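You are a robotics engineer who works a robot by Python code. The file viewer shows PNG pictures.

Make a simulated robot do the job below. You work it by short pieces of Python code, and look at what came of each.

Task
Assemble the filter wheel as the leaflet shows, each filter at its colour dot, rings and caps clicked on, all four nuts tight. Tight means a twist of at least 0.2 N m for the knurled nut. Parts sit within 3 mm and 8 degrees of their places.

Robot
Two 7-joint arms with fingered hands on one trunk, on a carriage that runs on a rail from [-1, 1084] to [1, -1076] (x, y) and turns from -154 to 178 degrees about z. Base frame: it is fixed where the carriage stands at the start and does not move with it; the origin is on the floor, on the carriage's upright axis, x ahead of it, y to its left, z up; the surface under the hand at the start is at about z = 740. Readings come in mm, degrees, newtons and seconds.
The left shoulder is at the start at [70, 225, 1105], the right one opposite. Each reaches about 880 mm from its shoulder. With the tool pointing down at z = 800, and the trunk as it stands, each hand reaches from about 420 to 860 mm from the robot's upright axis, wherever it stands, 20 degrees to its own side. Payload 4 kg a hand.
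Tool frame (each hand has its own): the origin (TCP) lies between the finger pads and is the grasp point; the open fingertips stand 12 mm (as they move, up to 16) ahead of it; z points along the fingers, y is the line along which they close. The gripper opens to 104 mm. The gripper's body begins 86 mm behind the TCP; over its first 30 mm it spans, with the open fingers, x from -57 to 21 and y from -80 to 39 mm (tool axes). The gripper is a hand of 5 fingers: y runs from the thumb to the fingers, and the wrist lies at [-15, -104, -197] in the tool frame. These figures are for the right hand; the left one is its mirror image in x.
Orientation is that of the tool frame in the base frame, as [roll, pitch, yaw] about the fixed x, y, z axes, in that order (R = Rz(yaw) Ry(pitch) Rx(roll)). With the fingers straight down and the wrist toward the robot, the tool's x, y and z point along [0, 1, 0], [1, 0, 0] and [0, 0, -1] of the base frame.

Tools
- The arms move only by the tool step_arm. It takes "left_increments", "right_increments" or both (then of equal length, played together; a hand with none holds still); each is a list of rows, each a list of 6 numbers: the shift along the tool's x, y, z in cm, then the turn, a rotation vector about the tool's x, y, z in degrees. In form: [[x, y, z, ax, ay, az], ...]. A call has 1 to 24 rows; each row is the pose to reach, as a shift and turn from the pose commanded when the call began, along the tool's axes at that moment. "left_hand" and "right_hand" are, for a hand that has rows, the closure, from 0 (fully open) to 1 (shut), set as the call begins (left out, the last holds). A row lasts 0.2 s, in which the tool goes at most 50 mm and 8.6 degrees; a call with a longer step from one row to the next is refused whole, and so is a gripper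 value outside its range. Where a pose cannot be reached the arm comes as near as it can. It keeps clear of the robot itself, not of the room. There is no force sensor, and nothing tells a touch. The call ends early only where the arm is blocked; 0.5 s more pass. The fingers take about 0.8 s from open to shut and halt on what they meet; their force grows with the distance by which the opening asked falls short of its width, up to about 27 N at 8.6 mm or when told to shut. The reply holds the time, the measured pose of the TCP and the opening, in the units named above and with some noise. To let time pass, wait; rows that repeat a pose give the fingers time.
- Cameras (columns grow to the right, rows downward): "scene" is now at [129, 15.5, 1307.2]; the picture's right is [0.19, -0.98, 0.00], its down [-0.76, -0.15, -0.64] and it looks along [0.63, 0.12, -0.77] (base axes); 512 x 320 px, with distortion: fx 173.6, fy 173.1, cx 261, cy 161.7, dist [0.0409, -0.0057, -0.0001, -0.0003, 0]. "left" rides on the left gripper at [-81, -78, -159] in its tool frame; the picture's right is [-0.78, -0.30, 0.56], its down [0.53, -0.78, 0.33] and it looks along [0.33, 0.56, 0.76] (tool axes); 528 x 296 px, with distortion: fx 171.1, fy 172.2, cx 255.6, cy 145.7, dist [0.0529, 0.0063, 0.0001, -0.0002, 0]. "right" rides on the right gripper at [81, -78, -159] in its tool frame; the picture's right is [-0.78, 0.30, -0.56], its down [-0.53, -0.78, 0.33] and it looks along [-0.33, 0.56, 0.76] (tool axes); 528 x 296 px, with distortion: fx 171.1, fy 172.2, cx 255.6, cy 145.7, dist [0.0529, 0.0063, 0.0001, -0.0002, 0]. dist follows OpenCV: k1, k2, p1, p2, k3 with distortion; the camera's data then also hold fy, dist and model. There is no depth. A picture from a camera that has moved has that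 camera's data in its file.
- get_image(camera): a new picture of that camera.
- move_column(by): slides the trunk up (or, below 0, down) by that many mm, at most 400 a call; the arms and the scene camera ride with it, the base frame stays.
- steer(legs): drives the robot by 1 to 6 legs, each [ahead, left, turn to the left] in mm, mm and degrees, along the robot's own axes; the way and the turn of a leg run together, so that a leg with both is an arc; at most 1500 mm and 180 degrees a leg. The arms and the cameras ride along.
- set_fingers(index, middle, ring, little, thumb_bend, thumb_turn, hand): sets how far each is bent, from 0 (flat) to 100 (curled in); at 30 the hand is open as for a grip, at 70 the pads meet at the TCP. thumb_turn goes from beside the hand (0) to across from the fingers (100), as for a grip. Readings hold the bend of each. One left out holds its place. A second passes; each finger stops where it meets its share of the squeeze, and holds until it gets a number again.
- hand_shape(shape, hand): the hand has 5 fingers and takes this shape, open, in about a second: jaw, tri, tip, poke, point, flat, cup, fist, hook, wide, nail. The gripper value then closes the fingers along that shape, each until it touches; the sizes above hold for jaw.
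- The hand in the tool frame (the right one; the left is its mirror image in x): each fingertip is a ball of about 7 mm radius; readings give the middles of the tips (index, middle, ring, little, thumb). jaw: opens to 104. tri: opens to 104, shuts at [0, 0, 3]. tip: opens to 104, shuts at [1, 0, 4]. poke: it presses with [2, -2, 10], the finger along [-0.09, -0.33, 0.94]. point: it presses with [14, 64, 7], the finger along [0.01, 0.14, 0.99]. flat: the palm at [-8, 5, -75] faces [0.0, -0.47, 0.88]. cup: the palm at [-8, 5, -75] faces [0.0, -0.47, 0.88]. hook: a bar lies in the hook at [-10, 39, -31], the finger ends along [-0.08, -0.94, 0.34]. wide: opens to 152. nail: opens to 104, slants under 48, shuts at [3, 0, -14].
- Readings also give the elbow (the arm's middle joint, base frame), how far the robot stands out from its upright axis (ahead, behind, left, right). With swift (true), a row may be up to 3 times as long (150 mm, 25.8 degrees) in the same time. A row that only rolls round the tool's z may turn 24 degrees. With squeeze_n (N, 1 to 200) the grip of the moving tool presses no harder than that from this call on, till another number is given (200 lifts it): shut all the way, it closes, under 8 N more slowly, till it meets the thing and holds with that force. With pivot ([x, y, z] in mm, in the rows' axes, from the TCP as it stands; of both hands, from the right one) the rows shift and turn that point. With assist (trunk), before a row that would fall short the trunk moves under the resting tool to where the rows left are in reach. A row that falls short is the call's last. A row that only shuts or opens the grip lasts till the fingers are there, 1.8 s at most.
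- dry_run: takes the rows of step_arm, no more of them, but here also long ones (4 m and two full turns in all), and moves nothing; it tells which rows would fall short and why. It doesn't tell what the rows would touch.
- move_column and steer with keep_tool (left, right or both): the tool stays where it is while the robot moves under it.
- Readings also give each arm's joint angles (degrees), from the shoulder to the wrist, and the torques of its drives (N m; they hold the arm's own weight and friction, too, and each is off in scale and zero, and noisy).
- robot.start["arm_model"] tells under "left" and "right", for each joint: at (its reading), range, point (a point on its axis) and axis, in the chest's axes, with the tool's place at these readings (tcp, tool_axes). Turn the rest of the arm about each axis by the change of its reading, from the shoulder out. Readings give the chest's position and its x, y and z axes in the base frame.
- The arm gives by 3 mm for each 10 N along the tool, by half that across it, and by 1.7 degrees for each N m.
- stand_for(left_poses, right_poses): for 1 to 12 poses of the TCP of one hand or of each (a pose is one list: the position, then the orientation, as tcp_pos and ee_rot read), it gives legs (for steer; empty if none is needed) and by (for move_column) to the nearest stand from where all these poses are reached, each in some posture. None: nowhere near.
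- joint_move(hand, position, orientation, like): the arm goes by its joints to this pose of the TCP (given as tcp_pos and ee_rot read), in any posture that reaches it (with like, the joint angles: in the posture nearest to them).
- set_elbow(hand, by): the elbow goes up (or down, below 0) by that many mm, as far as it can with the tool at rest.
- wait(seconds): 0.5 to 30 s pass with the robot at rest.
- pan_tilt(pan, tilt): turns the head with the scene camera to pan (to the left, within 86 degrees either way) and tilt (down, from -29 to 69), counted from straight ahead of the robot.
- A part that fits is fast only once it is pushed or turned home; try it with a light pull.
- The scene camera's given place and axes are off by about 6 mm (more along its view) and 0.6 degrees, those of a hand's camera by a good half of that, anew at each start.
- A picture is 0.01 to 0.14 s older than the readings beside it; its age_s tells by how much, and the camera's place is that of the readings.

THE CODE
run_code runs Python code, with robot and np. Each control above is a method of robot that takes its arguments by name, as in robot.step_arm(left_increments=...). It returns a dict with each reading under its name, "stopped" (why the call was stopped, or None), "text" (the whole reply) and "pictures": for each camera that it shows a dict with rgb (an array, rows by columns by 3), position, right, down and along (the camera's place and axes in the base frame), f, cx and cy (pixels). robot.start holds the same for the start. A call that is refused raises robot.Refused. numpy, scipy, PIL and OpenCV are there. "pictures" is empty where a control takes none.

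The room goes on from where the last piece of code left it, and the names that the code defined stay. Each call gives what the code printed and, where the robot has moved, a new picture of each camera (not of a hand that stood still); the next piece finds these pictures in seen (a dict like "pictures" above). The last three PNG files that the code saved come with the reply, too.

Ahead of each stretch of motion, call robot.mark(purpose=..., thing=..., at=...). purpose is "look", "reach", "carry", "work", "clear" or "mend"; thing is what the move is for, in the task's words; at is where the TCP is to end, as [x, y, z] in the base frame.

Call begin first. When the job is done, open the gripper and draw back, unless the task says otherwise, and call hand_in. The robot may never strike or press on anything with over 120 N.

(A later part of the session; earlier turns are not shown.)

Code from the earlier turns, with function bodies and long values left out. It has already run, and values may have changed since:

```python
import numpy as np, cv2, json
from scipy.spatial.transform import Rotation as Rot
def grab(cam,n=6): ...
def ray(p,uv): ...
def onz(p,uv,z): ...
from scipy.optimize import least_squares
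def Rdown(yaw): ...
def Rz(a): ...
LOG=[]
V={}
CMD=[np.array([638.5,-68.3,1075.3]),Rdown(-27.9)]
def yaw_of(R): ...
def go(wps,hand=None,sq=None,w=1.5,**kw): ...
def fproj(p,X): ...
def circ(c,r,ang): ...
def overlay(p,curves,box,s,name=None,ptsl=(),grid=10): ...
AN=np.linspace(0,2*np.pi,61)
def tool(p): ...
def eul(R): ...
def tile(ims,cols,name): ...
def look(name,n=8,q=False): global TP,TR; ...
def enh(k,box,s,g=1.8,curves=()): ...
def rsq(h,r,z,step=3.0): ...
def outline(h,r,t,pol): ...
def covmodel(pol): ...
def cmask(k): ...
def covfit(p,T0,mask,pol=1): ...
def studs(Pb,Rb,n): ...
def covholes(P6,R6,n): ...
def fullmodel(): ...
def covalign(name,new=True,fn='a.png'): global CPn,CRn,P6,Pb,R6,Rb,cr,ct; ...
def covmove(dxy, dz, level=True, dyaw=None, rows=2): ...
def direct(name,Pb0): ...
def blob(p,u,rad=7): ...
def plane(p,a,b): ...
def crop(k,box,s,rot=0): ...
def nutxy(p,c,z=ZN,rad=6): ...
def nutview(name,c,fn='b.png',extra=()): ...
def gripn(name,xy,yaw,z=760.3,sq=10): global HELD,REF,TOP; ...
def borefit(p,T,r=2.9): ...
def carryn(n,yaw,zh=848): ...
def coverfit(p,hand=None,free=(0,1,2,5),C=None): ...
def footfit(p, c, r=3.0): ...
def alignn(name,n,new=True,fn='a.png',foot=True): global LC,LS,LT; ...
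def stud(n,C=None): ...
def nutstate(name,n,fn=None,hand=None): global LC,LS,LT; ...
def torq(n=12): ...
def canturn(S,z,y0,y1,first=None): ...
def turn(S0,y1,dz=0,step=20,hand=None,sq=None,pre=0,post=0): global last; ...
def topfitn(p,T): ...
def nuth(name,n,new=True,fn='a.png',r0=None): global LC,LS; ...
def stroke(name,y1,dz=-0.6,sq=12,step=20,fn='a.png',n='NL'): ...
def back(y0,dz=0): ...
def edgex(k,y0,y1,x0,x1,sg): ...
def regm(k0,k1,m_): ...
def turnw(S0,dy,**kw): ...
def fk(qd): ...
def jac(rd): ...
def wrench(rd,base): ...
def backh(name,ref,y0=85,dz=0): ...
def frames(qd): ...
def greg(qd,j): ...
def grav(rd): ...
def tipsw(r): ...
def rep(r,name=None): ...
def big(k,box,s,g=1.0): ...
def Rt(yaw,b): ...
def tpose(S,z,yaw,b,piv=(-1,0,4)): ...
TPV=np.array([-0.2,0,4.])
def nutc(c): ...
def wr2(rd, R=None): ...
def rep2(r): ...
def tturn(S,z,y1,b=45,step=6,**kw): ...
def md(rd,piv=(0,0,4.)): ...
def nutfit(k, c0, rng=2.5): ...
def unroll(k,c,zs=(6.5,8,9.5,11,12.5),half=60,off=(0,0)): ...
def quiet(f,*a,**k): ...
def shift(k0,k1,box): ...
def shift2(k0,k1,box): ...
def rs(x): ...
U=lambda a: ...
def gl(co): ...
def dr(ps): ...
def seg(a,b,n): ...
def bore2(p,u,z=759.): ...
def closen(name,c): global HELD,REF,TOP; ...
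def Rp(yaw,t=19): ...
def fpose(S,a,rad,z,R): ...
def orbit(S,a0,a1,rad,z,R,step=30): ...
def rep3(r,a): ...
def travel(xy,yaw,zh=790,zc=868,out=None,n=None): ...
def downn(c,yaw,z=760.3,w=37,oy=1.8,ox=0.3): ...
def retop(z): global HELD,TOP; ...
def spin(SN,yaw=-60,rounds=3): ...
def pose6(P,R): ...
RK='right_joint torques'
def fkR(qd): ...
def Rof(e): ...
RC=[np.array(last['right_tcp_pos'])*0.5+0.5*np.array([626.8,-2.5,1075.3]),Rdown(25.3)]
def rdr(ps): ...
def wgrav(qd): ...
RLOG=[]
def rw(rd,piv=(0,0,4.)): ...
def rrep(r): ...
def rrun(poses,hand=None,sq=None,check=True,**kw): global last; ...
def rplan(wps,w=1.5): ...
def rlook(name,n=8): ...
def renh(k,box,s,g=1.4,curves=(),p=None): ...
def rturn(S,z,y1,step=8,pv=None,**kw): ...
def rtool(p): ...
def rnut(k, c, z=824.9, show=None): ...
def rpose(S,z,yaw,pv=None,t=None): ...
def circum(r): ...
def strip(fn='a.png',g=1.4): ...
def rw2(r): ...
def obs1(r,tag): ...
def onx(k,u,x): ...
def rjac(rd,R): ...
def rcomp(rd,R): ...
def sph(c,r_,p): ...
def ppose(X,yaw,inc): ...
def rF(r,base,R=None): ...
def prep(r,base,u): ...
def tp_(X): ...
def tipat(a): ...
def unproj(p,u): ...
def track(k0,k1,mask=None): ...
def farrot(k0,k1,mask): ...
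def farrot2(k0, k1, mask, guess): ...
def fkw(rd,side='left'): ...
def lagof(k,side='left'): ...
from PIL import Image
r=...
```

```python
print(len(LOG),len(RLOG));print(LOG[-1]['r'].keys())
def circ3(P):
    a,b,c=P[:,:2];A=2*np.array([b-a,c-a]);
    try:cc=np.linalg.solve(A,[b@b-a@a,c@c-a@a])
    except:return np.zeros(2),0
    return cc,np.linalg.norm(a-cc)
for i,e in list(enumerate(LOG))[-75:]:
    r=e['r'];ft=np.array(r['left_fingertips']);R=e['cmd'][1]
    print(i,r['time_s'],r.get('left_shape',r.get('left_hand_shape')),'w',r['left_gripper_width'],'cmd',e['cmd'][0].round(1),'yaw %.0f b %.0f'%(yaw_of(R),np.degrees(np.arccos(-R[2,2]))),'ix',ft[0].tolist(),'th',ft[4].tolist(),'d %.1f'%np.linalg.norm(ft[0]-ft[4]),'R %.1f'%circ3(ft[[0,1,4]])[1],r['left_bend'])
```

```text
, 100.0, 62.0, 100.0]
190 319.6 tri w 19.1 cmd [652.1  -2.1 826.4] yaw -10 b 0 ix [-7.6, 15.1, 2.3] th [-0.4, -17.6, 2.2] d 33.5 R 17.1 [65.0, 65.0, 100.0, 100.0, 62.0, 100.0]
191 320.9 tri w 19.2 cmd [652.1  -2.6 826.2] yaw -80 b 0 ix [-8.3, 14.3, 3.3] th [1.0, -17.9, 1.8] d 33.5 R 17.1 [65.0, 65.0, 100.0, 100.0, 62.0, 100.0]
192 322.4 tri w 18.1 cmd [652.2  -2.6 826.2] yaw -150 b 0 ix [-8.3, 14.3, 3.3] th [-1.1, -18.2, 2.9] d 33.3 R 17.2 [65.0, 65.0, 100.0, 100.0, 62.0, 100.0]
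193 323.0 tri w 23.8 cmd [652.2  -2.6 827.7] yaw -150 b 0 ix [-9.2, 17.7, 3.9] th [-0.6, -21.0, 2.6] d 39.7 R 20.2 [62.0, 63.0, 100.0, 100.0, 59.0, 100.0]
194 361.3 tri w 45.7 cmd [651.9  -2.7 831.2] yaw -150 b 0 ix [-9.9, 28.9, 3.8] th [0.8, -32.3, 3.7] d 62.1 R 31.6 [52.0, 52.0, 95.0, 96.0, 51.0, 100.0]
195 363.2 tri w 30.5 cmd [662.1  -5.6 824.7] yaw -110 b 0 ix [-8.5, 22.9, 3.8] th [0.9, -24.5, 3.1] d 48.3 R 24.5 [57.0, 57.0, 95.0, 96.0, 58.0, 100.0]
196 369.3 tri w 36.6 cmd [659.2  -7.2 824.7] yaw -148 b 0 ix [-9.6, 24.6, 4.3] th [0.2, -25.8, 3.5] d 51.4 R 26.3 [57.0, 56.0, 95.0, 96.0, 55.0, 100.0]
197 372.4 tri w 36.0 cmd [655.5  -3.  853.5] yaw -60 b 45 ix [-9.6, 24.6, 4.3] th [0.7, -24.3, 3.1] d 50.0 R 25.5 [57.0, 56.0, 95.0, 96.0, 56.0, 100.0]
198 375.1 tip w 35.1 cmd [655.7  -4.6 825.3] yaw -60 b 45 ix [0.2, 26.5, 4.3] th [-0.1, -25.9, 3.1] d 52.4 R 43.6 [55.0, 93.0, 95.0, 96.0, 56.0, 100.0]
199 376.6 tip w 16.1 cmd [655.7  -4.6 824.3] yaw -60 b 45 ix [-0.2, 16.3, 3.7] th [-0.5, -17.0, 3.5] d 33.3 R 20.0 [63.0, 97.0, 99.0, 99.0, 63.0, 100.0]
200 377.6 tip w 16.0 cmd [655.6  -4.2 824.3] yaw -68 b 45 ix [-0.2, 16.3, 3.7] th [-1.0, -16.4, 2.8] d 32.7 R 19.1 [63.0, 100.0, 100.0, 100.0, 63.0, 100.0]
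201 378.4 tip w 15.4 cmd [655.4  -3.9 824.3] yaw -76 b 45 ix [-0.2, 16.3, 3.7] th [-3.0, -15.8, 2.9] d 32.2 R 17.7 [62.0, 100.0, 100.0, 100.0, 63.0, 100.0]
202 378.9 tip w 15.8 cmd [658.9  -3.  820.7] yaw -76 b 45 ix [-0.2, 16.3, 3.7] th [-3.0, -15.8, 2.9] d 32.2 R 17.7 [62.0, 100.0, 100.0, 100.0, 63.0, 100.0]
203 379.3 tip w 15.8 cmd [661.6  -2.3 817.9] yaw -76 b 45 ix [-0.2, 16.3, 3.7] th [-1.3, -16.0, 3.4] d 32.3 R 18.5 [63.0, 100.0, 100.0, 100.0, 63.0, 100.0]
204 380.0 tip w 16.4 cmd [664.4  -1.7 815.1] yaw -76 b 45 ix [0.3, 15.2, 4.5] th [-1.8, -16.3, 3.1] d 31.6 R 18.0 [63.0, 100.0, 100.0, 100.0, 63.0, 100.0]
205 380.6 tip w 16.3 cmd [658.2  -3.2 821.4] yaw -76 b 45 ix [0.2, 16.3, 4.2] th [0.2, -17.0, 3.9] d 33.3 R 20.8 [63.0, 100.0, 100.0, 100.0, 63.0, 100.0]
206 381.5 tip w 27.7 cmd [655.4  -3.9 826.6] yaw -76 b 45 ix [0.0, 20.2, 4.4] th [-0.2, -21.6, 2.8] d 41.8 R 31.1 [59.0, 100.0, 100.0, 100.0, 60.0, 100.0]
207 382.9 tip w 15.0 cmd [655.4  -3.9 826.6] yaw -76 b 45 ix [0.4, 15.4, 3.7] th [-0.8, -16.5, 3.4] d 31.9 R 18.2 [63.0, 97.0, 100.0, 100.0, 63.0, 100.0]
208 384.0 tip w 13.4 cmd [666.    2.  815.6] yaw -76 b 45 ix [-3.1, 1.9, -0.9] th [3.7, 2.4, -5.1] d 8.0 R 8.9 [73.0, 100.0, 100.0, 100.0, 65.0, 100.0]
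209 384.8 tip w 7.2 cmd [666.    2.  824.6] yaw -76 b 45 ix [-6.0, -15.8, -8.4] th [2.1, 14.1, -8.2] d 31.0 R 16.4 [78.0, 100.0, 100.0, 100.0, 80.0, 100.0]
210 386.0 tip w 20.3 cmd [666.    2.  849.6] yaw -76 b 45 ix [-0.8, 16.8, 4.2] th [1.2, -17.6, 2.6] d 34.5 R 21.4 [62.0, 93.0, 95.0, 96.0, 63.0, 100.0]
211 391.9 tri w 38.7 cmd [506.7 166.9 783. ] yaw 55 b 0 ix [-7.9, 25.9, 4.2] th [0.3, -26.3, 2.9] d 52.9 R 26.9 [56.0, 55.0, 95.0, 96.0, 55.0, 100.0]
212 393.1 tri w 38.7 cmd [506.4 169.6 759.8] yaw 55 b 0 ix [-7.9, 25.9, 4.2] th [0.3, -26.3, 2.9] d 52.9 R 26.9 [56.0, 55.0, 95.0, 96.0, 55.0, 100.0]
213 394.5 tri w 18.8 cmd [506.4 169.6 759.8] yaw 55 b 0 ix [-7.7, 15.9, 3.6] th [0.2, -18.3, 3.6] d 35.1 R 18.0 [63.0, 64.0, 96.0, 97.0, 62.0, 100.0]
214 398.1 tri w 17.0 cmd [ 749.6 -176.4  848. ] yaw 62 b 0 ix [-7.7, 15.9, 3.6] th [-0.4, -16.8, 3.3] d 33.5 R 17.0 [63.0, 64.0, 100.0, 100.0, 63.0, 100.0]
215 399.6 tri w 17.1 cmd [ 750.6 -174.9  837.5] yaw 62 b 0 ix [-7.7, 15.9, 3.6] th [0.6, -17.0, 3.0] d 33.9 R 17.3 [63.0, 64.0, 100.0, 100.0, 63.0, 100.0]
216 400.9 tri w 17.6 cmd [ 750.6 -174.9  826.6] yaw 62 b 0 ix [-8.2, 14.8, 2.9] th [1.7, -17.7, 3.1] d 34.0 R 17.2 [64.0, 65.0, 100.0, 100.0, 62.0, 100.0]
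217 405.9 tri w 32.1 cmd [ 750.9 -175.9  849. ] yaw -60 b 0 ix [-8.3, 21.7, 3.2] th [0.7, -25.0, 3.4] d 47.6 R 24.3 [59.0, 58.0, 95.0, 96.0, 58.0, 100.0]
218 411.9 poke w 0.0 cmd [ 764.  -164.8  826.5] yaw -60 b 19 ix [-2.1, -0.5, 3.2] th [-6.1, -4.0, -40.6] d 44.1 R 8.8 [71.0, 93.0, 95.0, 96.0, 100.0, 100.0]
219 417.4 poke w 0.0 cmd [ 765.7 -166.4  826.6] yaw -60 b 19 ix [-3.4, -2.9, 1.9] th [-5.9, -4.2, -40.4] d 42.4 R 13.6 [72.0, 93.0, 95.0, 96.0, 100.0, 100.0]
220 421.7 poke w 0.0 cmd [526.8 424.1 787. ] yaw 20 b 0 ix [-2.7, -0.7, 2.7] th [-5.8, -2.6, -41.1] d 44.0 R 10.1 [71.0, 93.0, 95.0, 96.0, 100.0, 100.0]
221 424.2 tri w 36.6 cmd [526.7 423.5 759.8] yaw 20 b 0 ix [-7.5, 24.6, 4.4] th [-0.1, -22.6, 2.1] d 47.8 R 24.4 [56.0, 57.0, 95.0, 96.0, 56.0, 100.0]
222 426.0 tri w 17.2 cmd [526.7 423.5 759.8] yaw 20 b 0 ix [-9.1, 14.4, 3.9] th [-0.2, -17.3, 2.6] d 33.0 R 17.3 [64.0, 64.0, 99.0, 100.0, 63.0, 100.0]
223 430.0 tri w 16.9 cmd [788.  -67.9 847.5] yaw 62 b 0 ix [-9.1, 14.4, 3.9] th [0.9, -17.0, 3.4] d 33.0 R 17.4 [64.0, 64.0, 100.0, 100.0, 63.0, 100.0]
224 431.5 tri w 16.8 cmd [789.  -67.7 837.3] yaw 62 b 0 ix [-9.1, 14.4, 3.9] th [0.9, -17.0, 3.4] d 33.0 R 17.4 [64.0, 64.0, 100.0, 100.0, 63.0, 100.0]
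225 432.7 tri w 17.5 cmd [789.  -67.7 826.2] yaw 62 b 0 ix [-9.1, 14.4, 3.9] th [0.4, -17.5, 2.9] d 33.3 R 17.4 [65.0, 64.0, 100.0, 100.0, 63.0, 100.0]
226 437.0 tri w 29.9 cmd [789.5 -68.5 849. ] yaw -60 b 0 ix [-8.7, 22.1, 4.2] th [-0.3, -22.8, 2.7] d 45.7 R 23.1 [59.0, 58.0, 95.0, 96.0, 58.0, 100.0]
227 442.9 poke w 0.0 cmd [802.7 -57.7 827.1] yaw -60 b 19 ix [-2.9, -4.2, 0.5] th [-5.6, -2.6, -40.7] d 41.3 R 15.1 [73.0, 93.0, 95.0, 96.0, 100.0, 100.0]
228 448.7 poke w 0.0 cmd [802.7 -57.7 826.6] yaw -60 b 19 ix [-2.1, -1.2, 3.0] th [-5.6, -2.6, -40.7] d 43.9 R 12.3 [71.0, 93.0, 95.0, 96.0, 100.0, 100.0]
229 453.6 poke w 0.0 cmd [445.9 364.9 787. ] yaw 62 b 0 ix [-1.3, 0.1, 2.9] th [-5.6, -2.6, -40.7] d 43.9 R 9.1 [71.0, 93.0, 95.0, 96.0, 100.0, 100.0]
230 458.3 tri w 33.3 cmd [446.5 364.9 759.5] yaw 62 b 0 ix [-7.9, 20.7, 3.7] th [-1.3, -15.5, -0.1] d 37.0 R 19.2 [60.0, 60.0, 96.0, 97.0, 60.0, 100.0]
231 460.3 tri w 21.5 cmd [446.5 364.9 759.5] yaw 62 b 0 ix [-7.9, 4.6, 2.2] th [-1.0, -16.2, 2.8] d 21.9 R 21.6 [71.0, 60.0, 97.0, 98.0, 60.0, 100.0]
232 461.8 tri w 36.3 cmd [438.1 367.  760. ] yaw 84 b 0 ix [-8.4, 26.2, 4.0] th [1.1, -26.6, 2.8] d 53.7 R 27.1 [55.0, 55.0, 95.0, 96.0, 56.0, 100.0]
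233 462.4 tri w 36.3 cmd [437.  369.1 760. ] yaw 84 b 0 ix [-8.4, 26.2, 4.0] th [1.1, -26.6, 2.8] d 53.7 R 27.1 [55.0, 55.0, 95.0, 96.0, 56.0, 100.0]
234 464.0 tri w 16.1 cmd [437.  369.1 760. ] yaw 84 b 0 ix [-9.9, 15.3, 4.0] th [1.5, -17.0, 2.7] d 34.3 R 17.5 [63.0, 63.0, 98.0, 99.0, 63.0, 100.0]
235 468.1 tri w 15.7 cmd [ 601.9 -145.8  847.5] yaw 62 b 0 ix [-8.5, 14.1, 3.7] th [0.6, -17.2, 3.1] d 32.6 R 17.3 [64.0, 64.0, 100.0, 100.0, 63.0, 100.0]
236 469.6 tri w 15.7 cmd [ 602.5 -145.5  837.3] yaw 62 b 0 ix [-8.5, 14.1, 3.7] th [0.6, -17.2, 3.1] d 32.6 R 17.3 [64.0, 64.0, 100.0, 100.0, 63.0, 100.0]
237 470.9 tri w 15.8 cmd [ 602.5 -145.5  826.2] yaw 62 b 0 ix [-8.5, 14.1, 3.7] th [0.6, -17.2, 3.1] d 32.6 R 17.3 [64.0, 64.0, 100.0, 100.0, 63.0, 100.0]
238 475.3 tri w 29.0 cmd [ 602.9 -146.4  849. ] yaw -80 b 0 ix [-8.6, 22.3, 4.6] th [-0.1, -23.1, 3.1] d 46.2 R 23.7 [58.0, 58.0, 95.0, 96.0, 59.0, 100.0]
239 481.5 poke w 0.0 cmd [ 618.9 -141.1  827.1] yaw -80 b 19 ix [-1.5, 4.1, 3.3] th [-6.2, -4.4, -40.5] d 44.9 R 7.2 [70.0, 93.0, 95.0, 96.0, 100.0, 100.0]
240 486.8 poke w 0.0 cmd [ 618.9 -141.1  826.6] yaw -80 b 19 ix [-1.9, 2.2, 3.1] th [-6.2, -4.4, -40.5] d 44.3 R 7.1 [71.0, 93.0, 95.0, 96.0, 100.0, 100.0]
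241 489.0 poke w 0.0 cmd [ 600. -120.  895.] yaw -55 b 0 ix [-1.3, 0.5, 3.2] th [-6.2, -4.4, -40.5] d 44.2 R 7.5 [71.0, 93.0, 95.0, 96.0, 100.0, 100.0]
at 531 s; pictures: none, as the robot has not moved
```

```python
for i,e in list(enumerate(RLOG)):
    r=e['r'];ft=np.array(r['right_fingertips']);R=e['cmd'][1]
    print(i,r['time_s'],'w',r['right_gripper_width'],e['cmd'][0].round(1),'yaw %.0f'%yaw_of(R),'ix',ft[0].tolist(),'mi',ft[1].tolist(),'th',ft[4].tolist(),'R %.1f'%circ3(ft[[0,1,4]])[1],'w',rw(r).round(2),[r['right_bend'][k] for k in (0,1,4,5)])
print(RLOG[-1]['r']['text'])
```

```text
0 496.6 w 37.8 [650.2  -1.5 848. ] yaw 30 ix [8.5, 26.8, 4.6] mi [-7.9, 25.9, 4.2] th [0.5, -26.1, 2.8] R 26.9 w [ 0.13  0.28 -0.02] [56.0, 55.0, 56.0, 100.0]
1 497.8 w 37.8 [648.7   1.2 825.2] yaw 30 ix [8.5, 26.8, 4.6] mi [-7.9, 25.9, 4.2] th [0.5, -26.1, 2.8] R 26.9 w [ 0.2   0.07 -0.04] [56.0, 55.0, 56.0, 100.0]
2 499.2 w 17.2 [648.7   1.2 825.2] yaw 30 ix [8.6, 13.3, 3.6] mi [-7.7, 16.6, 4.4] th [0.6, -20.3, 3.0] R 18.9 w [-0.09 -1.74  0.01] [65.0, 62.0, 61.0, 100.0]
3 500.1 w 15.0 [649.3   1.3 825.2] yaw 15 ix [9.5, 10.7, 3.9] mi [-8.0, 15.0, 4.3] th [-4.2, -17.0, 1.5] R 16.5 w [-0.34  3.13  0.06] [68.0, 64.0, 62.0, 100.0]
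4 501.1 w 8.7 [649.8   1.3 825.2] yaw 3 ix [8.3, 6.9, 2.0] mi [-12.2, 9.1, 2.3] th [10.9, 3.1, -2.9] R 15.7 w [-7.02 -8.03  0.07] [71.0, 70.0, 69.0, 98.0]
5 502.2 w 38.6 [649.8   1.3 830. ] yaw 3 ix [9.3, 25.2, 4.0] mi [-8.0, 26.0, 2.9] th [-1.0, -30.2, 3.0] R 28.6 w [-0.14 -0.29 -0.06] [56.0, 56.0, 55.0, 100.0]
6 503.6 w 31.2 [647.7  -1.9 820.5] yaw 30 ix [8.9, 21.5, 4.1] mi [-9.4, 22.9, 4.5] th [0.6, -24.0, 3.8] R 24.1 w [ 0.31 -2.    0.06] [58.0, 58.0, 59.0, 100.0]
7 504.5 w 20.2 [647.5  -1.9 823.3] yaw 30 ix [9.0, 15.1, 3.0] mi [-9.6, 14.2, 4.5] th [0.2, -21.7, 3.3] R 19.4 w [ 0.55 -1.45 -0.09] [65.0, 64.0, 60.0, 100.0]
8 505.3 w 16.0 [647.5  -1.9 823.3] yaw 30 ix [9.9, 12.4, 3.1] mi [-9.2, 12.8, 3.1] th [-0.3, -18.3, 2.6] R 16.9 w [ 0.02 -0.25 -0.04] [67.0, 66.0, 61.0, 100.0]
9 507.8 w 36.3 [647.5  -1.9 824.3] yaw 30 ix [8.9, 24.1, 1.8] mi [-9.0, 24.2, 3.8] th [-1.2, -25.3, 3.2] R 25.5 w [ 0.06 -0.29  0.03] [58.0, 57.0, 56.0, 100.0]
10 508.9 w 22.5 [647.3  -0.7 823.3] yaw 30 ix [8.8, 15.0, 3.9] mi [-9.0, 14.8, 4.1] th [-0.4, -21.8, 2.7] R 19.4 w [-0.05 -0.67  0.08] [64.0, 63.0, 59.0, 100.0]
11 509.7 w 19.6 [647.3  -0.7 823.3] yaw 30 ix [8.9, 12.2, 3.0] mi [-9.0, 14.0, 3.2] th [0.0, -19.2, 1.9] R 17.5 w [-0.47  0.1  -0.  ] [67.0, 65.0, 61.0, 100.0]
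12 510.9 w 16.0 [648.   -0.7 823.3] yaw 10 ix [8.2, 10.2, 3.5] mi [-7.9, 15.2, 4.1] th [1.0, -18.6, 1.5] R 17.5 w [-4.23  2.03  0.09] [69.0, 64.0, 61.0, 100.0]
13 511.8 w 15.7 [648.4  -0.8 823.3] yaw -2 ix [7.7, 9.3, 3.5] mi [-7.9, 15.2, 4.1] th [-1.9, -18.3, 1.5] R 17.0 w [-6.09  3.17  0.16] [70.0, 63.0, 62.0, 100.0]
14 512.7 w 15.8 [648.8  -0.9 823.3] yaw -12 ix [8.0, 7.0, 3.0] mi [-10.0, 15.0, 4.0] th [3.9, -14.6, 2.2] R 16.8 w [-8.95  0.07  0.12] [70.0, 63.0, 62.0, 100.0]
15 513.5 w 28.3 [648.8  -0.9 824.3] yaw -12 ix [8.9, 15.9, 2.4] mi [-9.7, 22.1, 4.7] th [3.5, -22.6, 2.2] R 23.7 w [-0.08 -0.67 -0.04] [63.0, 58.0, 56.0, 99.0]
16 515.6 w 40.2 [646.3  -1.9 824.8] yaw 42 ix [9.8, 26.8, 4.3] mi [-8.7, 27.8, 4.4] th [-0.1, -28.8, 3.6] R 28.8 w [ 0.35 -0.    0.08] [54.0, 54.0, 54.0, 100.0]
17 516.8 w 15.5 [646.4   0.1 823.3] yaw 42 ix [9.5, 11.4, 4.0] mi [-9.7, 14.1, 4.0] th [0.2, -19.3, 3.3] R 17.6 w [-1.46  0.12  0.11] [67.0, 64.0, 62.0, 100.0]
18 517.6 w 12.3 [646.4   0.1 823.3] yaw 42 ix [9.0, 10.6, 3.5] mi [-9.7, 14.1, 4.0] th [0.8, -17.2, 3.2] R 16.6 w [-2.62  0.85  0.01] [68.0, 65.0, 62.0, 100.0]
19 518.7 w 11.5 [647.4   0.4 823.3] yaw 22 ix [8.1, 8.4, 3.4] mi [-11.1, 14.8, 3.6] th [-4.4, -17.1, 2.3] R 16.4 w [-2.48  2.9  -0.02] [70.0, 64.0, 62.0, 100.0]
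20 519.6 w 9.7 [647.9   0.4 823.3] yaw 12 ix [9.2, 6.3, 1.8] mi [-5.5, 9.5, 0.8] th [8.6, 2.2, -4.0] R 8.0 w [-6.32 -8.41  0.08] [71.0, 70.0, 67.0, 98.0]
21 521.2 w 41.4 [647.9   0.4 824.3] yaw 12 ix [9.0, 27.6, 4.1] mi [-8.5, 28.3, 3.8] th [0.4, -28.8, 2.9] R 29.1 w [ 0.26 -0.24 -0.  ] [54.0, 54.0, 54.0, 100.0]
22 523.6 w 40.9 [572.9   3.4 886.3] yaw -0 ix [9.0, 27.6, 4.1] mi [-8.5, 28.3, 3.8] th [0.1, -28.0, 2.6] R 28.7 w [ 0.08 -0.43 -0.  ] [54.0, 54.0, 54.0, 100.0]
23 527.2 w 101.6 [544.1  -6.5 852.6] yaw -0 ix [11.6, 98.4, -26.1] mi [-10.2, -11.8, -49.6] th [1.3, -15.0, 2.7] R 57.1 w [-0.   -0.05  0.02] [0.0, 95.0, 65.0, 100.0]
24 528.1 w 99.5 [539.6  -5.5 842.8] yaw -0 ix [12.4, 95.9, -23.7] mi [-10.2, -11.8, -49.6] th [1.3, -15.0, 2.7] R 55.8 w [-0.08 -1.05  0.12] [0.0, 95.0, 65.0, 100.0]
25 529.2 w 107.6 [542.9  -6.5 837.9] yaw -0 ix [12.3, 102.4, -31.9] mi [-10.2, -11.8, -49.6] th [1.3, -15.0, 2.7] R 59.1 w [-0.56 -0.61 -0.06] [0.0, 95.0, 65.0, 100.0]
26 530.4 w 100.2 [527.8  -5.8 852. ] yaw -0 ix [12.4, 97.0, -24.9] mi [-10.2, -11.8, -49.6] th [0.9, -14.2, 2.9] R 55.9 w [ -2.09 -10.51   0.26] [0.0, 95.0, 65.0, 100.0]
time_s: 530.4
left_tcp_pos: [367.6, 366.5, 895.2]
left_ee_rot: [-179.8, 0.2, 88.3]
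left_gripper_width: 0.0
left_shape: poke
left_bend: [71.0, 93.0, 95.0, 96.0, 100.0, 100.0]
left_fingertips: [[-1.3, 0.5, 3.2], [8.0, -4.0, -47.4], [24.8, -7.4, -55.1], [36.6, -8.2, -61.0], [-6.2, -4.4, -40.5]]
left_joint angles: [113.0, 67.4, -122.0, 113.5, 79.4, -41.9, 23.9]
left_joint torques: [11.61, -4.39, 9.69, -1.6, -0.23, 0.73, 0.1]
left_elbow: [-40.5, 460.6, 1166.3]
right_tcp_pos: [532.9, -4.3, 855.7]
right_ee_rot: [-149.9, -0.5, 90.0]
right_gripper_width: 100.2
right_shape: fingers
right_bend: [0.0, 95.0, 95.0, 95.0, 65.0, 100.0]
right_fingertips: [[12.4, 97.0, -24.9], [-10.2, -11.8, -49.6], [-24.4, -14.0, -54.6], [-34.7, -14.6, -59.0], [0.9, -14.2, 2.9]]
right_joint angles: [71.1, 36.1, -70.6, 97.9, -111.0, 98.4, -97.7]
right_joint torques: [11.8, 1.43, 3.38, 1.72, 1.96, 0.91, 0.07]
right_elbow: [482.9, -333.5, 1029.2]
right joints allow a turn about the tool's z of: [100.0, -60.0]
trunk travel left (down, up): [-610.0, 330.0]
robot x, y, heading: [-2.3, -109.8, 25.4]
stands out: [719.0, 622.0, 1331.0, 1126.0]
chest position: [0.9, -108.7, 1114.7]
chest axes: [[0.9032, 0.4292, -0.0002], [-0.4292, 0.9032, -0.0002], [0.0001, 0.0003, 1.0]]
head pan, tilt: [-22.0, 45.1]
at 531 s; pictures: none, as the robot has not moved
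```

```python
AML=robot.start['arm_model']['left']
RG=np.array(AML['range'])
def ikL(P,R,stand,q0,wq=0.02):
    x,y,h,zc=stand;Q=Rot.from_euler('z',h,degrees=True).as_matrix();Pc=Q.T@(P-np.array([x,y,zc]));Rcc=Q.T@R
    def rs(q):
        _,_,t,Rr=fk(q);return np.r_[t-Pc,np.degrees(Rot.from_matrix(Rr.T@Rcc).as_rotvec())*4,wq*(q-q0)]
    s=least_squares(rs,np.clip(q0,RG[:,0]+3.1,RG[:,1]-3.1),bounds=(RG[:,0]+3,RG[:,1]-3),max_nfev=60)
    ax,pt,_,_=fk(s.x);return s.x,np.linalg.norm(s.fun[:6]),Q@pt[3]+[x,y,zc]
NC=dict(NL=np.array([644.5,-3.5]),FL=np.array([789.5,-63.5]),FR=np.array([756,-176.]),NR=np.array([603,-148.]))
q201=np.array(LOG[201]['r']['left_joint angles'])
for stand in [(-2,-110,-28,1111),(-2,-110,-45,1111),(-2,-110,-10,1111)]:
    print(stand)
    for n,ys in dict(NL=[-60,-90,-120],NR=[-50,-80,-110],FR=[-10,-30,-55],FL=[-105,-125,-145]).items():
        for y in ys:
            q,e,el=ikL(*tpose(NC[n],822,y,63,TPV),stand,q201);print('  ',n,y,'err %.1f'%e,q.round(0),'elbow',el.round(0))
```

```text
(-2, -110, -28, 1111)
   NL -60 err 0.0 [  68.   73. -104.  126.  -12.  -70.   35.] elbow [ 409.  289. 1063.]
   NL -90 err 0.0 [  70.   88. -107.  121.  -36.  -25.   44.] elbow [ 347.  343. 1096.]
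   NL -120 err 0.0 [  73.   90. -107.  104.   10.   25.  -14.] elbow [ 341.  348. 1100.]
   NR -50 err 0.0 [  69.   41. -100.  116.   -1. -101.   36.] elbow [ 484.  121. 1009.]
   NR -80 err 0.0 [  66.   60. -101.  126.  -13.  -65.   27.] elbow [ 450.  226. 1032.]
   NR -110 err 0.0 [ 59.  74. -91. 120. -22. -17.  22.] elbow [ 401.  294. 1053.]
   FR -10 err 0.0 [ 75.  10. -97.  45.  21. -96.  38.] elbow [ 473.  -61. 1022.]
   FR -30 err 0.0 [ 75.  24. -98.  71.  14. -90.  36.] elbow [ 494.   19. 1027.]
   FR -55 err 0.0 [ 74.  39. -99.  90.   4. -71.  30.] elbow [ 493.  107. 1033.]
   FL -105 err 0.0 [ 70.  69. -95.  84.   9.  11.  -2.] elbow [ 426.  269. 1061.]
   FL -125 err 0.0 [  77.   64. -105.   66.    3.   42.    0.] elbow [ 447.  242. 1068.]
   FL -145 err 0.1 [  76.   50. -108.   34.    2.   78.   -4.] elbow [ 481.  168. 1048.]
(-2, -110, -45, 1111)
   NL -60 err 0.0 [  71.   98. -117.  133.  -20.  -70.   46.] elbow [ 424.  262. 1112.]
   NL -90 err 0.0 [ 108.  128. -136.  125.  -12.  -11.    5.] elbow [ 272.  326. 1038.]
   NL -120 err 0.0 [  85.  117. -121.  107.    7.   31.  -16.] elbow [ 329.  317. 1113.]
   NR -50 err 0.0 [  66.   63. -103.  128.   -1. -106.   45.] elbow [ 525.   97. 1037.]
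   NR -80 err 0.0 [  66.   83. -109.  135.  -22.  -69.   38.] elbow [ 481.  199. 1080.]
   NR -110 err 0.1 [  87.  100. -127.  128.  -52.  -20.   51.] elbow [ 413.  270. 1101.]
   FR -10 err 0.0 [  75.   41.  -97.   71.   24. -106.   46.] elbow [ 537.  -39. 1037.]
   FR -30 err 0.0 [ 74.  51. -99.  89.  15. -96.  43.] elbow [ 540.   22. 1046.]
   FR -55 err 0.0 [  73.   65. -101.  104.    3.  -76.   37.] elbow [ 527.  102. 1059.]
   FL -105 err 0.0 [  87.   95. -120.   92.   42.   16.  -32.] elbow [ 439.  249. 1102.]
   FL -125 err 0.0 [  73.   90. -107.   75.   13.   44.   -9.] elbow [ 460.  227. 1099.]
   FL -145 err 0.0 [  70.   79. -106.   50.    5.   74.   -9.] elbow [ 495.  177. 1077.]
(-2, -110, -10, 1111)
   NL -60 err 0.0 [ 70.  48. -99. 113.  -7. -65.  26.] elbow [ 369.  297. 1024.]
   NL -90 err 0.0 [ 66.  62. -93. 110. -10. -21.  14.] elbow [ 315.  358. 1037.]
   NL -120 err 0.0 [  79.   62. -107.   93.   -1.   25.    0.] elbow [ 327.  356. 1071.]
   NR -50 err 0.0 [  70.   18. -100.  102.   -0.  -92.   30.] elbow [425. 134. 996.]
   NR -80 err 0.0 [ 69.  36. -99. 113.  -7. -58.  19.] elbow [ 400.  235. 1005.]
   NR -110 err 0.0 [ 71.  48. -99. 107.  -1. -13.   3.] elbow [ 373.  295. 1030.]
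   FR -10 err 26.5 [ 72. -20. -90.  16.  10. -78.  30.] elbow [ 376.  -85. 1017.]
   FR -30 err 0.0 [  75.   -7. -100.   42.   14.  -76.   29.] elbow [ 414.  -15. 1019.]
   FR -55 err 0.0 [ 75.  12. -99.  70.   6. -62.  25.] elbow [ 434.   93. 1020.]
   FL -105 err 0.0 [  79.   39. -105.   66.    6.   16.    6.] elbow [ 407.  248. 1054.]
   FL -125 err 0.1 [  79.   31. -108.   42.    2.   51.    4.] elbow [ 423.  206. 1047.]
   FL -145 err 25.0 [  75.   16. -107.    7.   -2.   84.   -0.] elbow [ 434.  117. 1020.]
at 531 s; pictures: none, as the robot has not moved
```

```python
robot.mark(purpose='clear',thing='knurled nut',at=[505,-30,940])
r=rrun(rplan([(RC[0]+[-4,0,28],Rp(0,-26),16)],w=1))
print(r['right_tcp_pos'],r['right_ee_rot'],r['right_joint torques'],rw(r).round(2))
r=rrun(rplan([(np.array([505,-30,940.]),Rdown(5),30)],w=1),hand=0.0)
print(r['right_tcp_pos'],r['right_ee_rot'],r['right_joint torques'],r['right_shape'],r['right_fingertips'])
```

```text
[524.7, -6.1, 881.3] [-153.8, -0.2, 90.2] [17.18, 2.68, 7.52, 0.87, -0.06, 0.16, 0.0] [-0.36 -0.28 -0.07]
[504.5, -30.7, 941.0] [179.9, -0.1, 95.1] [15.1, 1.43, 6.31, -0.41, -0.61, 0.33, 0.12] tri [[9.0, 59.4, 4.0], [-8.9, 59.1, 4.5], [-25.7, -7.5, -54.4], [-36.2, -9.4, -62.2], [0.7, -58.9, 2.7]]
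at 533 s; pictures: scene, right
```

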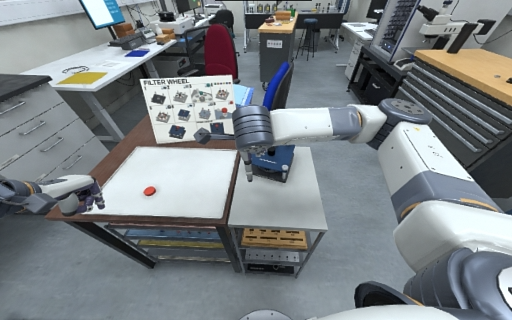

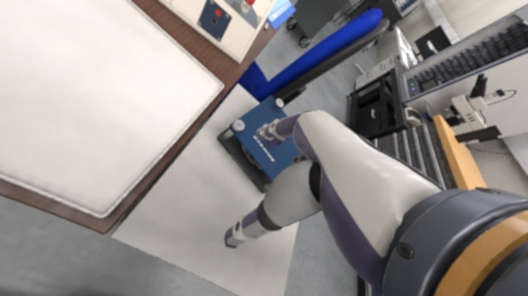

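```python
pr_=rlook('rp1',8);ps_=grab('scene',8);ps_.pop('stack');V['sc_h25']=ps_
pl=look('lp1',12)
tile([renh('rp1',(170,0,320,130),5,1.1),overlay(ps_,[],(130,60,280,190),5,None,(),10)],2,'a.png')
u=fproj(pl,np.array([[515,371,750.]]))[0];print(u)
b=(int(u[0])-18,int(u[1])-18,int(u[0])+18,int(u[1])+18)
tile([enh('lp1',b,18,1.1),enh('lp1',(130,0,300,110),5,1.2)],2,'b.png')
print([k for k in V])
```

```text
lp1 true [366.33 365.46 895.5 ] yaw -1.75 tilt [-0.04 -0.08] true-cmd [-233.67  485.46    0.5 ] dz 0.46
[268.25 134.41]
['L0', 'L1', 'A', 'B', 'C', 'D', 'E', 'F', 'G', 'H', 'I', 'J', 'K', 'K2', 'K3', 'K4', 'K5', 'M', 'M2', 'M3', 'M4', 'M5', 'M6', 'M7', 'M8', 'M9', 'M10', 'M11', 'G1', 'G2', 'G3', 'G4', 'G5', 'G6', 'G7', 'O1', 'Og', 'O4', 'O5', 'orange6', 'orange7', 'orange7b', 'O8', 'O9', 'O10', 'O11', 'O12', 'O13', 'O14', 'O15', 'O16', 'O17', 'O18', 'O19', 'O20', 'O21', 'O22', 'O23', 'O24', 'O25', 'O26', 'O27', 'O28', 'O29', 'O30', 'O31', 'P1', 'Pa', 'Pb', 'P2', 'P3', 'P4a', 'P4b', 'P5', 'P6', 'P7', 'P8', 'P9', 'P10', 'Y1', 'Ya', 'Yb', 'Y6', 'Y7', 'Y8', 'Y9', 'Y10', 'B1', 'Ba', 'Bb', 'B6', 'B7', 'B8', 'B9', 'B10', 'R1', 'Ra', 'Rb', 'R6', 'R7', 'R8', 'R9', 'R10', 'r1', 'r1a', 'r1b', 'r1c', 'r1d', 'r1e', 'r1f', 'r1g', 'r1h', 'r1i', 'r1j', 'r1k', 'r1l', 'r2', 'r2a', 'r2b', 'r2c', 'r2d', 'r2ea', 'r2eb', 'r2f', 'r2g', 'r2h', 'r2i', 'r3', 'r3a', 'r3b', 'r3c', 'r3d', 'r3m', 'r3p', 'r3u', 'r4', 'r4a', 'r4b', 'r4l', 'r4c', 'r5', 'r5a', 'r5b', 'r5c', 'r5d', 'r5m', 'r5p', 'r5u', 'r6', 'r6a', 'r6b', 'r6c', 'r6m', 'r6p', 'r6u', 's1', 's2', 's3', 's4', 's5', 'r7a', 'r7b', 'r7c', 'r7m', 'r7p', 'r7u', 'c1', 'c2', 'c3', 'c4', 'c5', 'c6', 'c7', 'c8', 'c9', 'c10', 'n1', 'n1a', 'n1b', 'n1c', 'n1d', 'n1e', 'n1f0', 'n1f1', 'n1f2', 'n1g', 'n1h', 'n1i', 'n1j', 'n1k', 'n1l', 'n1m', 'n1n', 'n1o',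 'n1p', 'n1q', 'n1r', 'n1s', 'n1t', 'n1u', 'n1v', 'n1w', 'n1x', 'n1y', 'n1y2', 'n1z', 'n1za', 'n1zb', 'n1zc', 'n2a', 'n2b', 'n2c', 'n2c-68', 'n2c-76', 'n2d5', 'n2d9', 'n2d13', 'n2e', 'n2f', 'n2g', 'n2h', 'n2i', 'm2', 'm2a', 'm2b', 'm2c', 'm2d', 'm2e', 'm2f', 'm2g', 'm2h', 'm2i', 'm3', 'm3a', 'm3b', 'm3c', 'm3d', 'm3e', 'm3f', 'm3g', 'm3h', 'm3i', 'm4', 'm4a', 'm4b', 'm4c', 'm4d', 'm4e', 'm4f', 'm4g', 'm4h', 'm4i', 'm4j', 'm4k', 'r4_15', 'r4_3', 'r7', 'r8', 'r9', 'r10', 'r11', 'r12', 'p1', 'p2', 'p3', 'p4', 'p5', '_w', 'p6', 'rp1', 'sc_h25', 'lp1']
at 533 s; pictures: a.png, b.png
```

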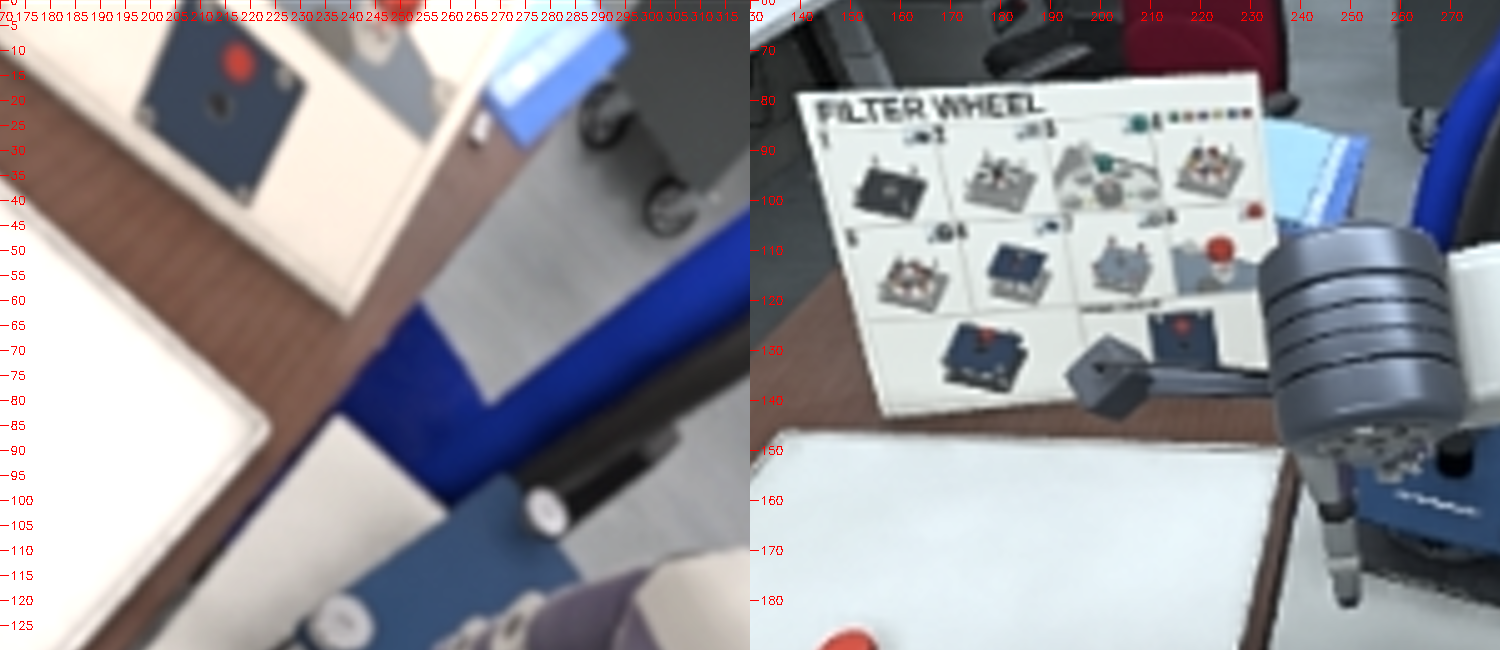

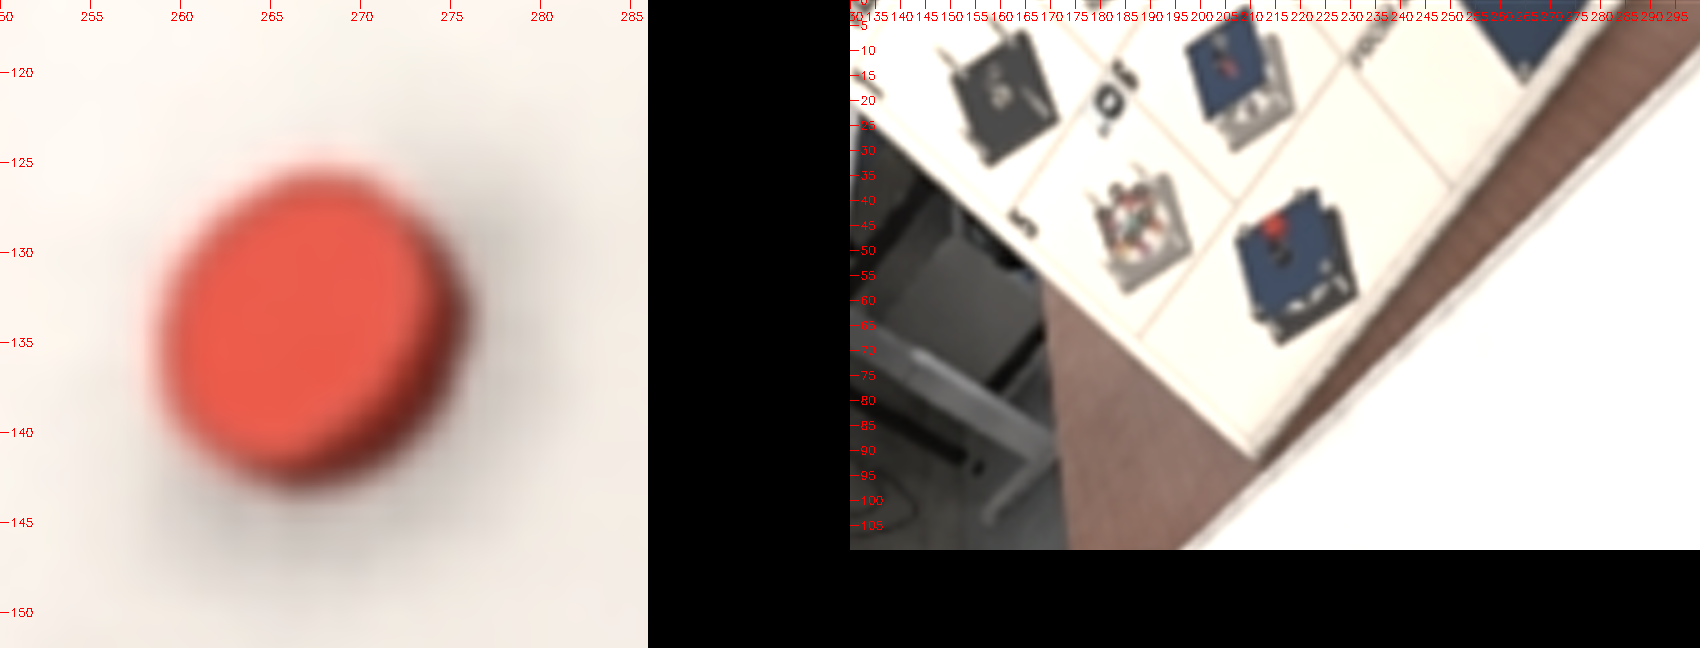

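```python
def tri2(obs):
    A=np.zeros((3,3));b=np.zeros(3)
    for p,uv in obs:
        v=ray(p,np.array([uv],float))[0];v=v/np.linalg.norm(v);M=np.eye(3)-np.outer(v,v);A+=M;b+=M@np.array(p['position'])
    return np.linalg.solve(A,b)
print('BL',tri2([(ps_,(156.5,143)),(pl,(211,92))]))
for z in (742,760,780):print(z,'BR',onz(pr_,np.array([[239.5,63.5]]),z))
print('edge',tri2([(ps_,(235,119)),(pr_,(256,29))]), 'redcap pic',tri2([(ps_,(216.5,125)),(pr_,(217.5,13))]))
for z in (900,950,1000):print(z,'TR',onz(ps_,np.array([[231,74.5]]),z))
```

```text
BL [791.03 482.29 758.25]
742 BR [907.41  83.25 742.  ]
760 BR [882.89  81.29 760.  ]
780 BR [855.65  79.12 780.  ]
edge [887.07  93.07 861.44] redcap pic [889.35 192.06 817.49]
900 TR [1376.81  194.65  900.  ]
950 TR [1229.98  161.87  950.  ]
1000 TR [1083.15  129.09 1000.  ]
at 533 s; pictures: none, as the robot has not moved
```

```python
robot.mark(purpose='reach',thing='knurled nuts',at=[600,-120,895])
r=robot.steer(legs=[[0,0,-53]]);print(r['stopped'],r['robot x, y, heading'],r['left_tcp_pos'],r['left_ee_rot'],r['right_tcp_pos'])
r=robot.pan_tilt(pan=28,tilt=46);last=r;print(r['text'])
```

```text
None [0.3, -113.9, -27.7] [601.0, -118.0, 895.2] [-179.9, 0.2, 35.1] [366.1, -466.2, 940.7]
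time_s: 538.0
left_tcp_pos: [600.8, -120.3, 894.7]
left_ee_rot: [-179.9, 0.2, 35.1]
left_gripper_width: 0.0
left_shape: poke
left_bend: [71.0, 93.0, 95.0, 96.0, 100.0, 100.0]
left_fingertips: [[-1.3, 0.5, 3.2], [8.0, -4.0, -47.4], [24.8, -7.4, -55.1], [36.6, -8.2, -61.0], [-6.2, -4.4, -40.5]]
left_joint angles: [113.2, 67.4, -122.0, 113.5, 79.6, -42.1, 23.8]
left_joint torques: [11.1, -4.41, 9.86, -1.29, -0.29, 0.81, 0.12]
left_elbow: [431.7, 264.5, 1161.9]
right_tcp_pos: [365.8, -466.7, 940.6]
right_ee_rot: [-179.9, 0.0, 41.9]
right_gripper_width: 104.1
right_shape: tri
right_bend: [30.0, 30.0, 95.0, 96.0, 30.0, 97.0]
right_fingertips: [[9.0, 59.4, 4.0], [-8.9, 59.1, 4.5], [-25.7, -7.5, -54.4], [-36.2, -9.4, -62.2], [0.7, -58.9, 2.7]]
right_joint angles: [84.8, 41.6, -79.8, 126.2, -126.1, 104.9, -83.0]
right_joint torques: [14.49, 1.76, 6.51, -0.2, -0.6, 0.23, 0.08]
right_elbow: [95.2, -653.9, 1095.4]
trunk travel left (down, up): [-610.0, 330.0]
robot x, y, heading: [0.3, -113.9, -27.8]
stands out: [667.0, 773.0, 1308.0, 1107.0]
chest position: [-0.0, -110.6, 1114.6]
chest axes: [[0.8842, -0.4672, 0.0], [0.4672, 0.8842, 0.0], [0.0, 0.0, 1.0]]
head pan, tilt: [28.0, 46.0]
at 538 s; pictures: scene, right, left
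```

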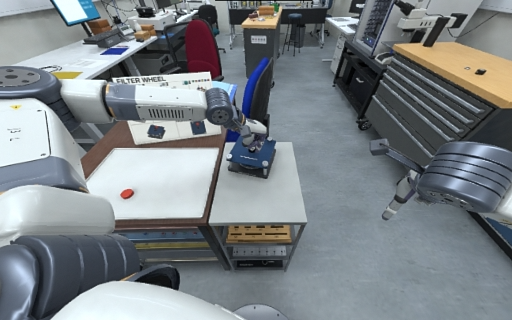

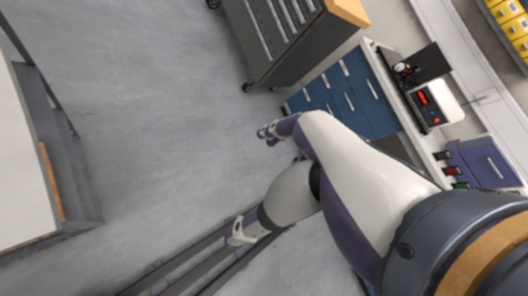

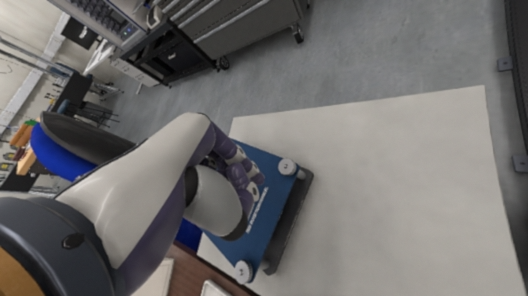

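```python
CMD[0]=np.array([600.6,-120.3,895.]);CMD[1]=Rdown(-54.85)
r=robot.hand_shape(shape='tip',hand='left');last=r;print(r['left_tcp_pos'],r['left_fingertips'])
p=look('t0',12)
P,R,i2,e2=coverfit(p,np.zeros((296,528),bool) if False else None);print(P,eul(R),i2)
cur=[circ(np.r_[NC[n],825.8],11.7,AN) for n in NC]+[circ(np.r_[stud(n,(P,R))[:2],825.8],11.7,AN) for n in NC]
Image.fromarray(enh('t0',(160,110,330,296),5,1.3,cur)).save('a.png')
print({n:stud(n,(P,R)).round(1) for n in NC})
```

```text
[600.8, -120.3, 894.7] [[0.0, 57.6, 2.5], [8.0, -4.0, -47.4], [24.8, -7.4, -55.1], [36.6, -8.2, -61.0], [-0.6, -57.5, 1.4]]
t0 true [ 600.33 -120.01  894.49] yaw -54.94 tilt [-0.03 -0.14] true-cmd [-0.27  0.29 -0.51] dz 0.50
[ 694.28 -100.42  810.94] [  0.     0.   -16.35] (60, 0.095)
{'NL': array([642.9,  -6.9, 810.9]), 'FL': array([782.9, -67.1, 810.9]), 'FR': array([ 750.5, -177.5,  810.9]), 'NR': array([ 600.4, -152. ,  810.9])}
at 539 s; pictures: scene, left, a.png
```

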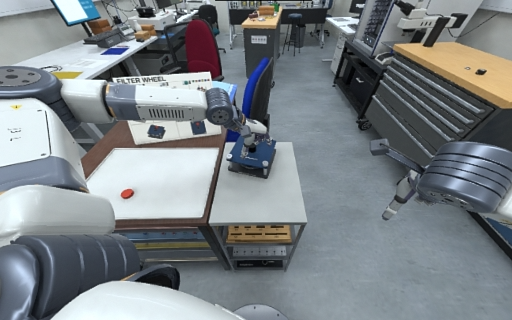

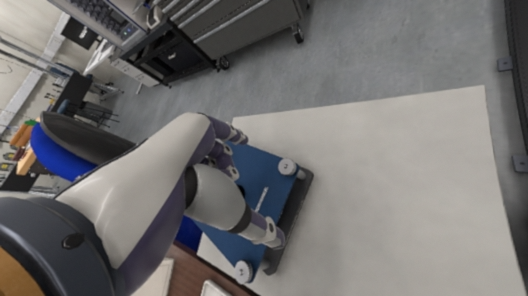

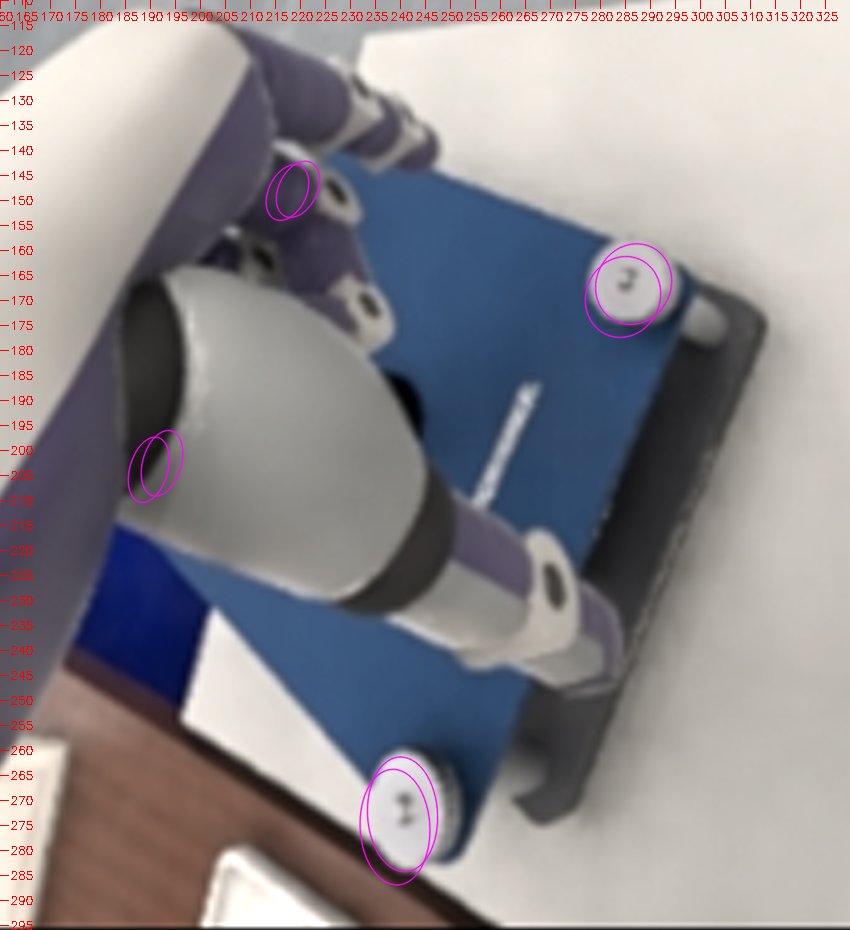

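```python
COV=(P,R);NC={n:stud(n)[:2].copy() for n in NC};BT=68
OFF=np.array([-0.3,0.3,0.0])
def tp(S,z,yaw,b=None,dz=0.):
    R_=Rt(yaw,BT if b is None else b);return np.r_[S[:2],z]-R_@np.array([-0.2,0,3.6+dz])-OFF,R_
A=tp(NC['NR'],842,-55);M_=tp(NC['NR']+[-12,-6],872,-55,45)
robot.mark(purpose='reach',thing='near-right knurled nut',at=A[0].tolist())
r=go([(M_[0],M_[1],30,7.8),(A[0],A[1],20,7.8)],hand=0.6)
print(r['left_joint angles'],r['left_elbow'],r['left_fingertips'],r['left_joint torques'])
p=look('t1',12)
cur=[circ(np.r_[NC[n],z],11.7,AN) for n in NC for z in (825.8,817)]
Image.fromarray(enh('t1',(170,90,350,260),6,1.3,cur)).save('a.png')
```

```text
t 541.5 tcp [ 597.9 -154.   845. ] yaw -55.2 rot [180.0, -67.9, 34.8] cmd [ 597.99 -154.14  843.53] w 40.2  
[94.1, 31.9, -130.5, 119.9, 11.3, -100.0, 54.9] [508.0, 64.2, 1120.0] [[-0.6, 27.1, 3.7], [9.1, -4.4, -46.6], [24.8, -7.4, -55.1], [37.3, -8.2, -61.8], [0.3, -28.7, 3.7]] [14.31, -0.54, 7.95, -0.2, -0.89, -0.51, 0.1]
t1 true [ 598.19 -153.35  844.86] yaw -55.34 tilt [43.67 30.22] true-cmd [0.2  0.78 1.32] dz 0.34
at 542 s; pictures: scene, left, a.png
```

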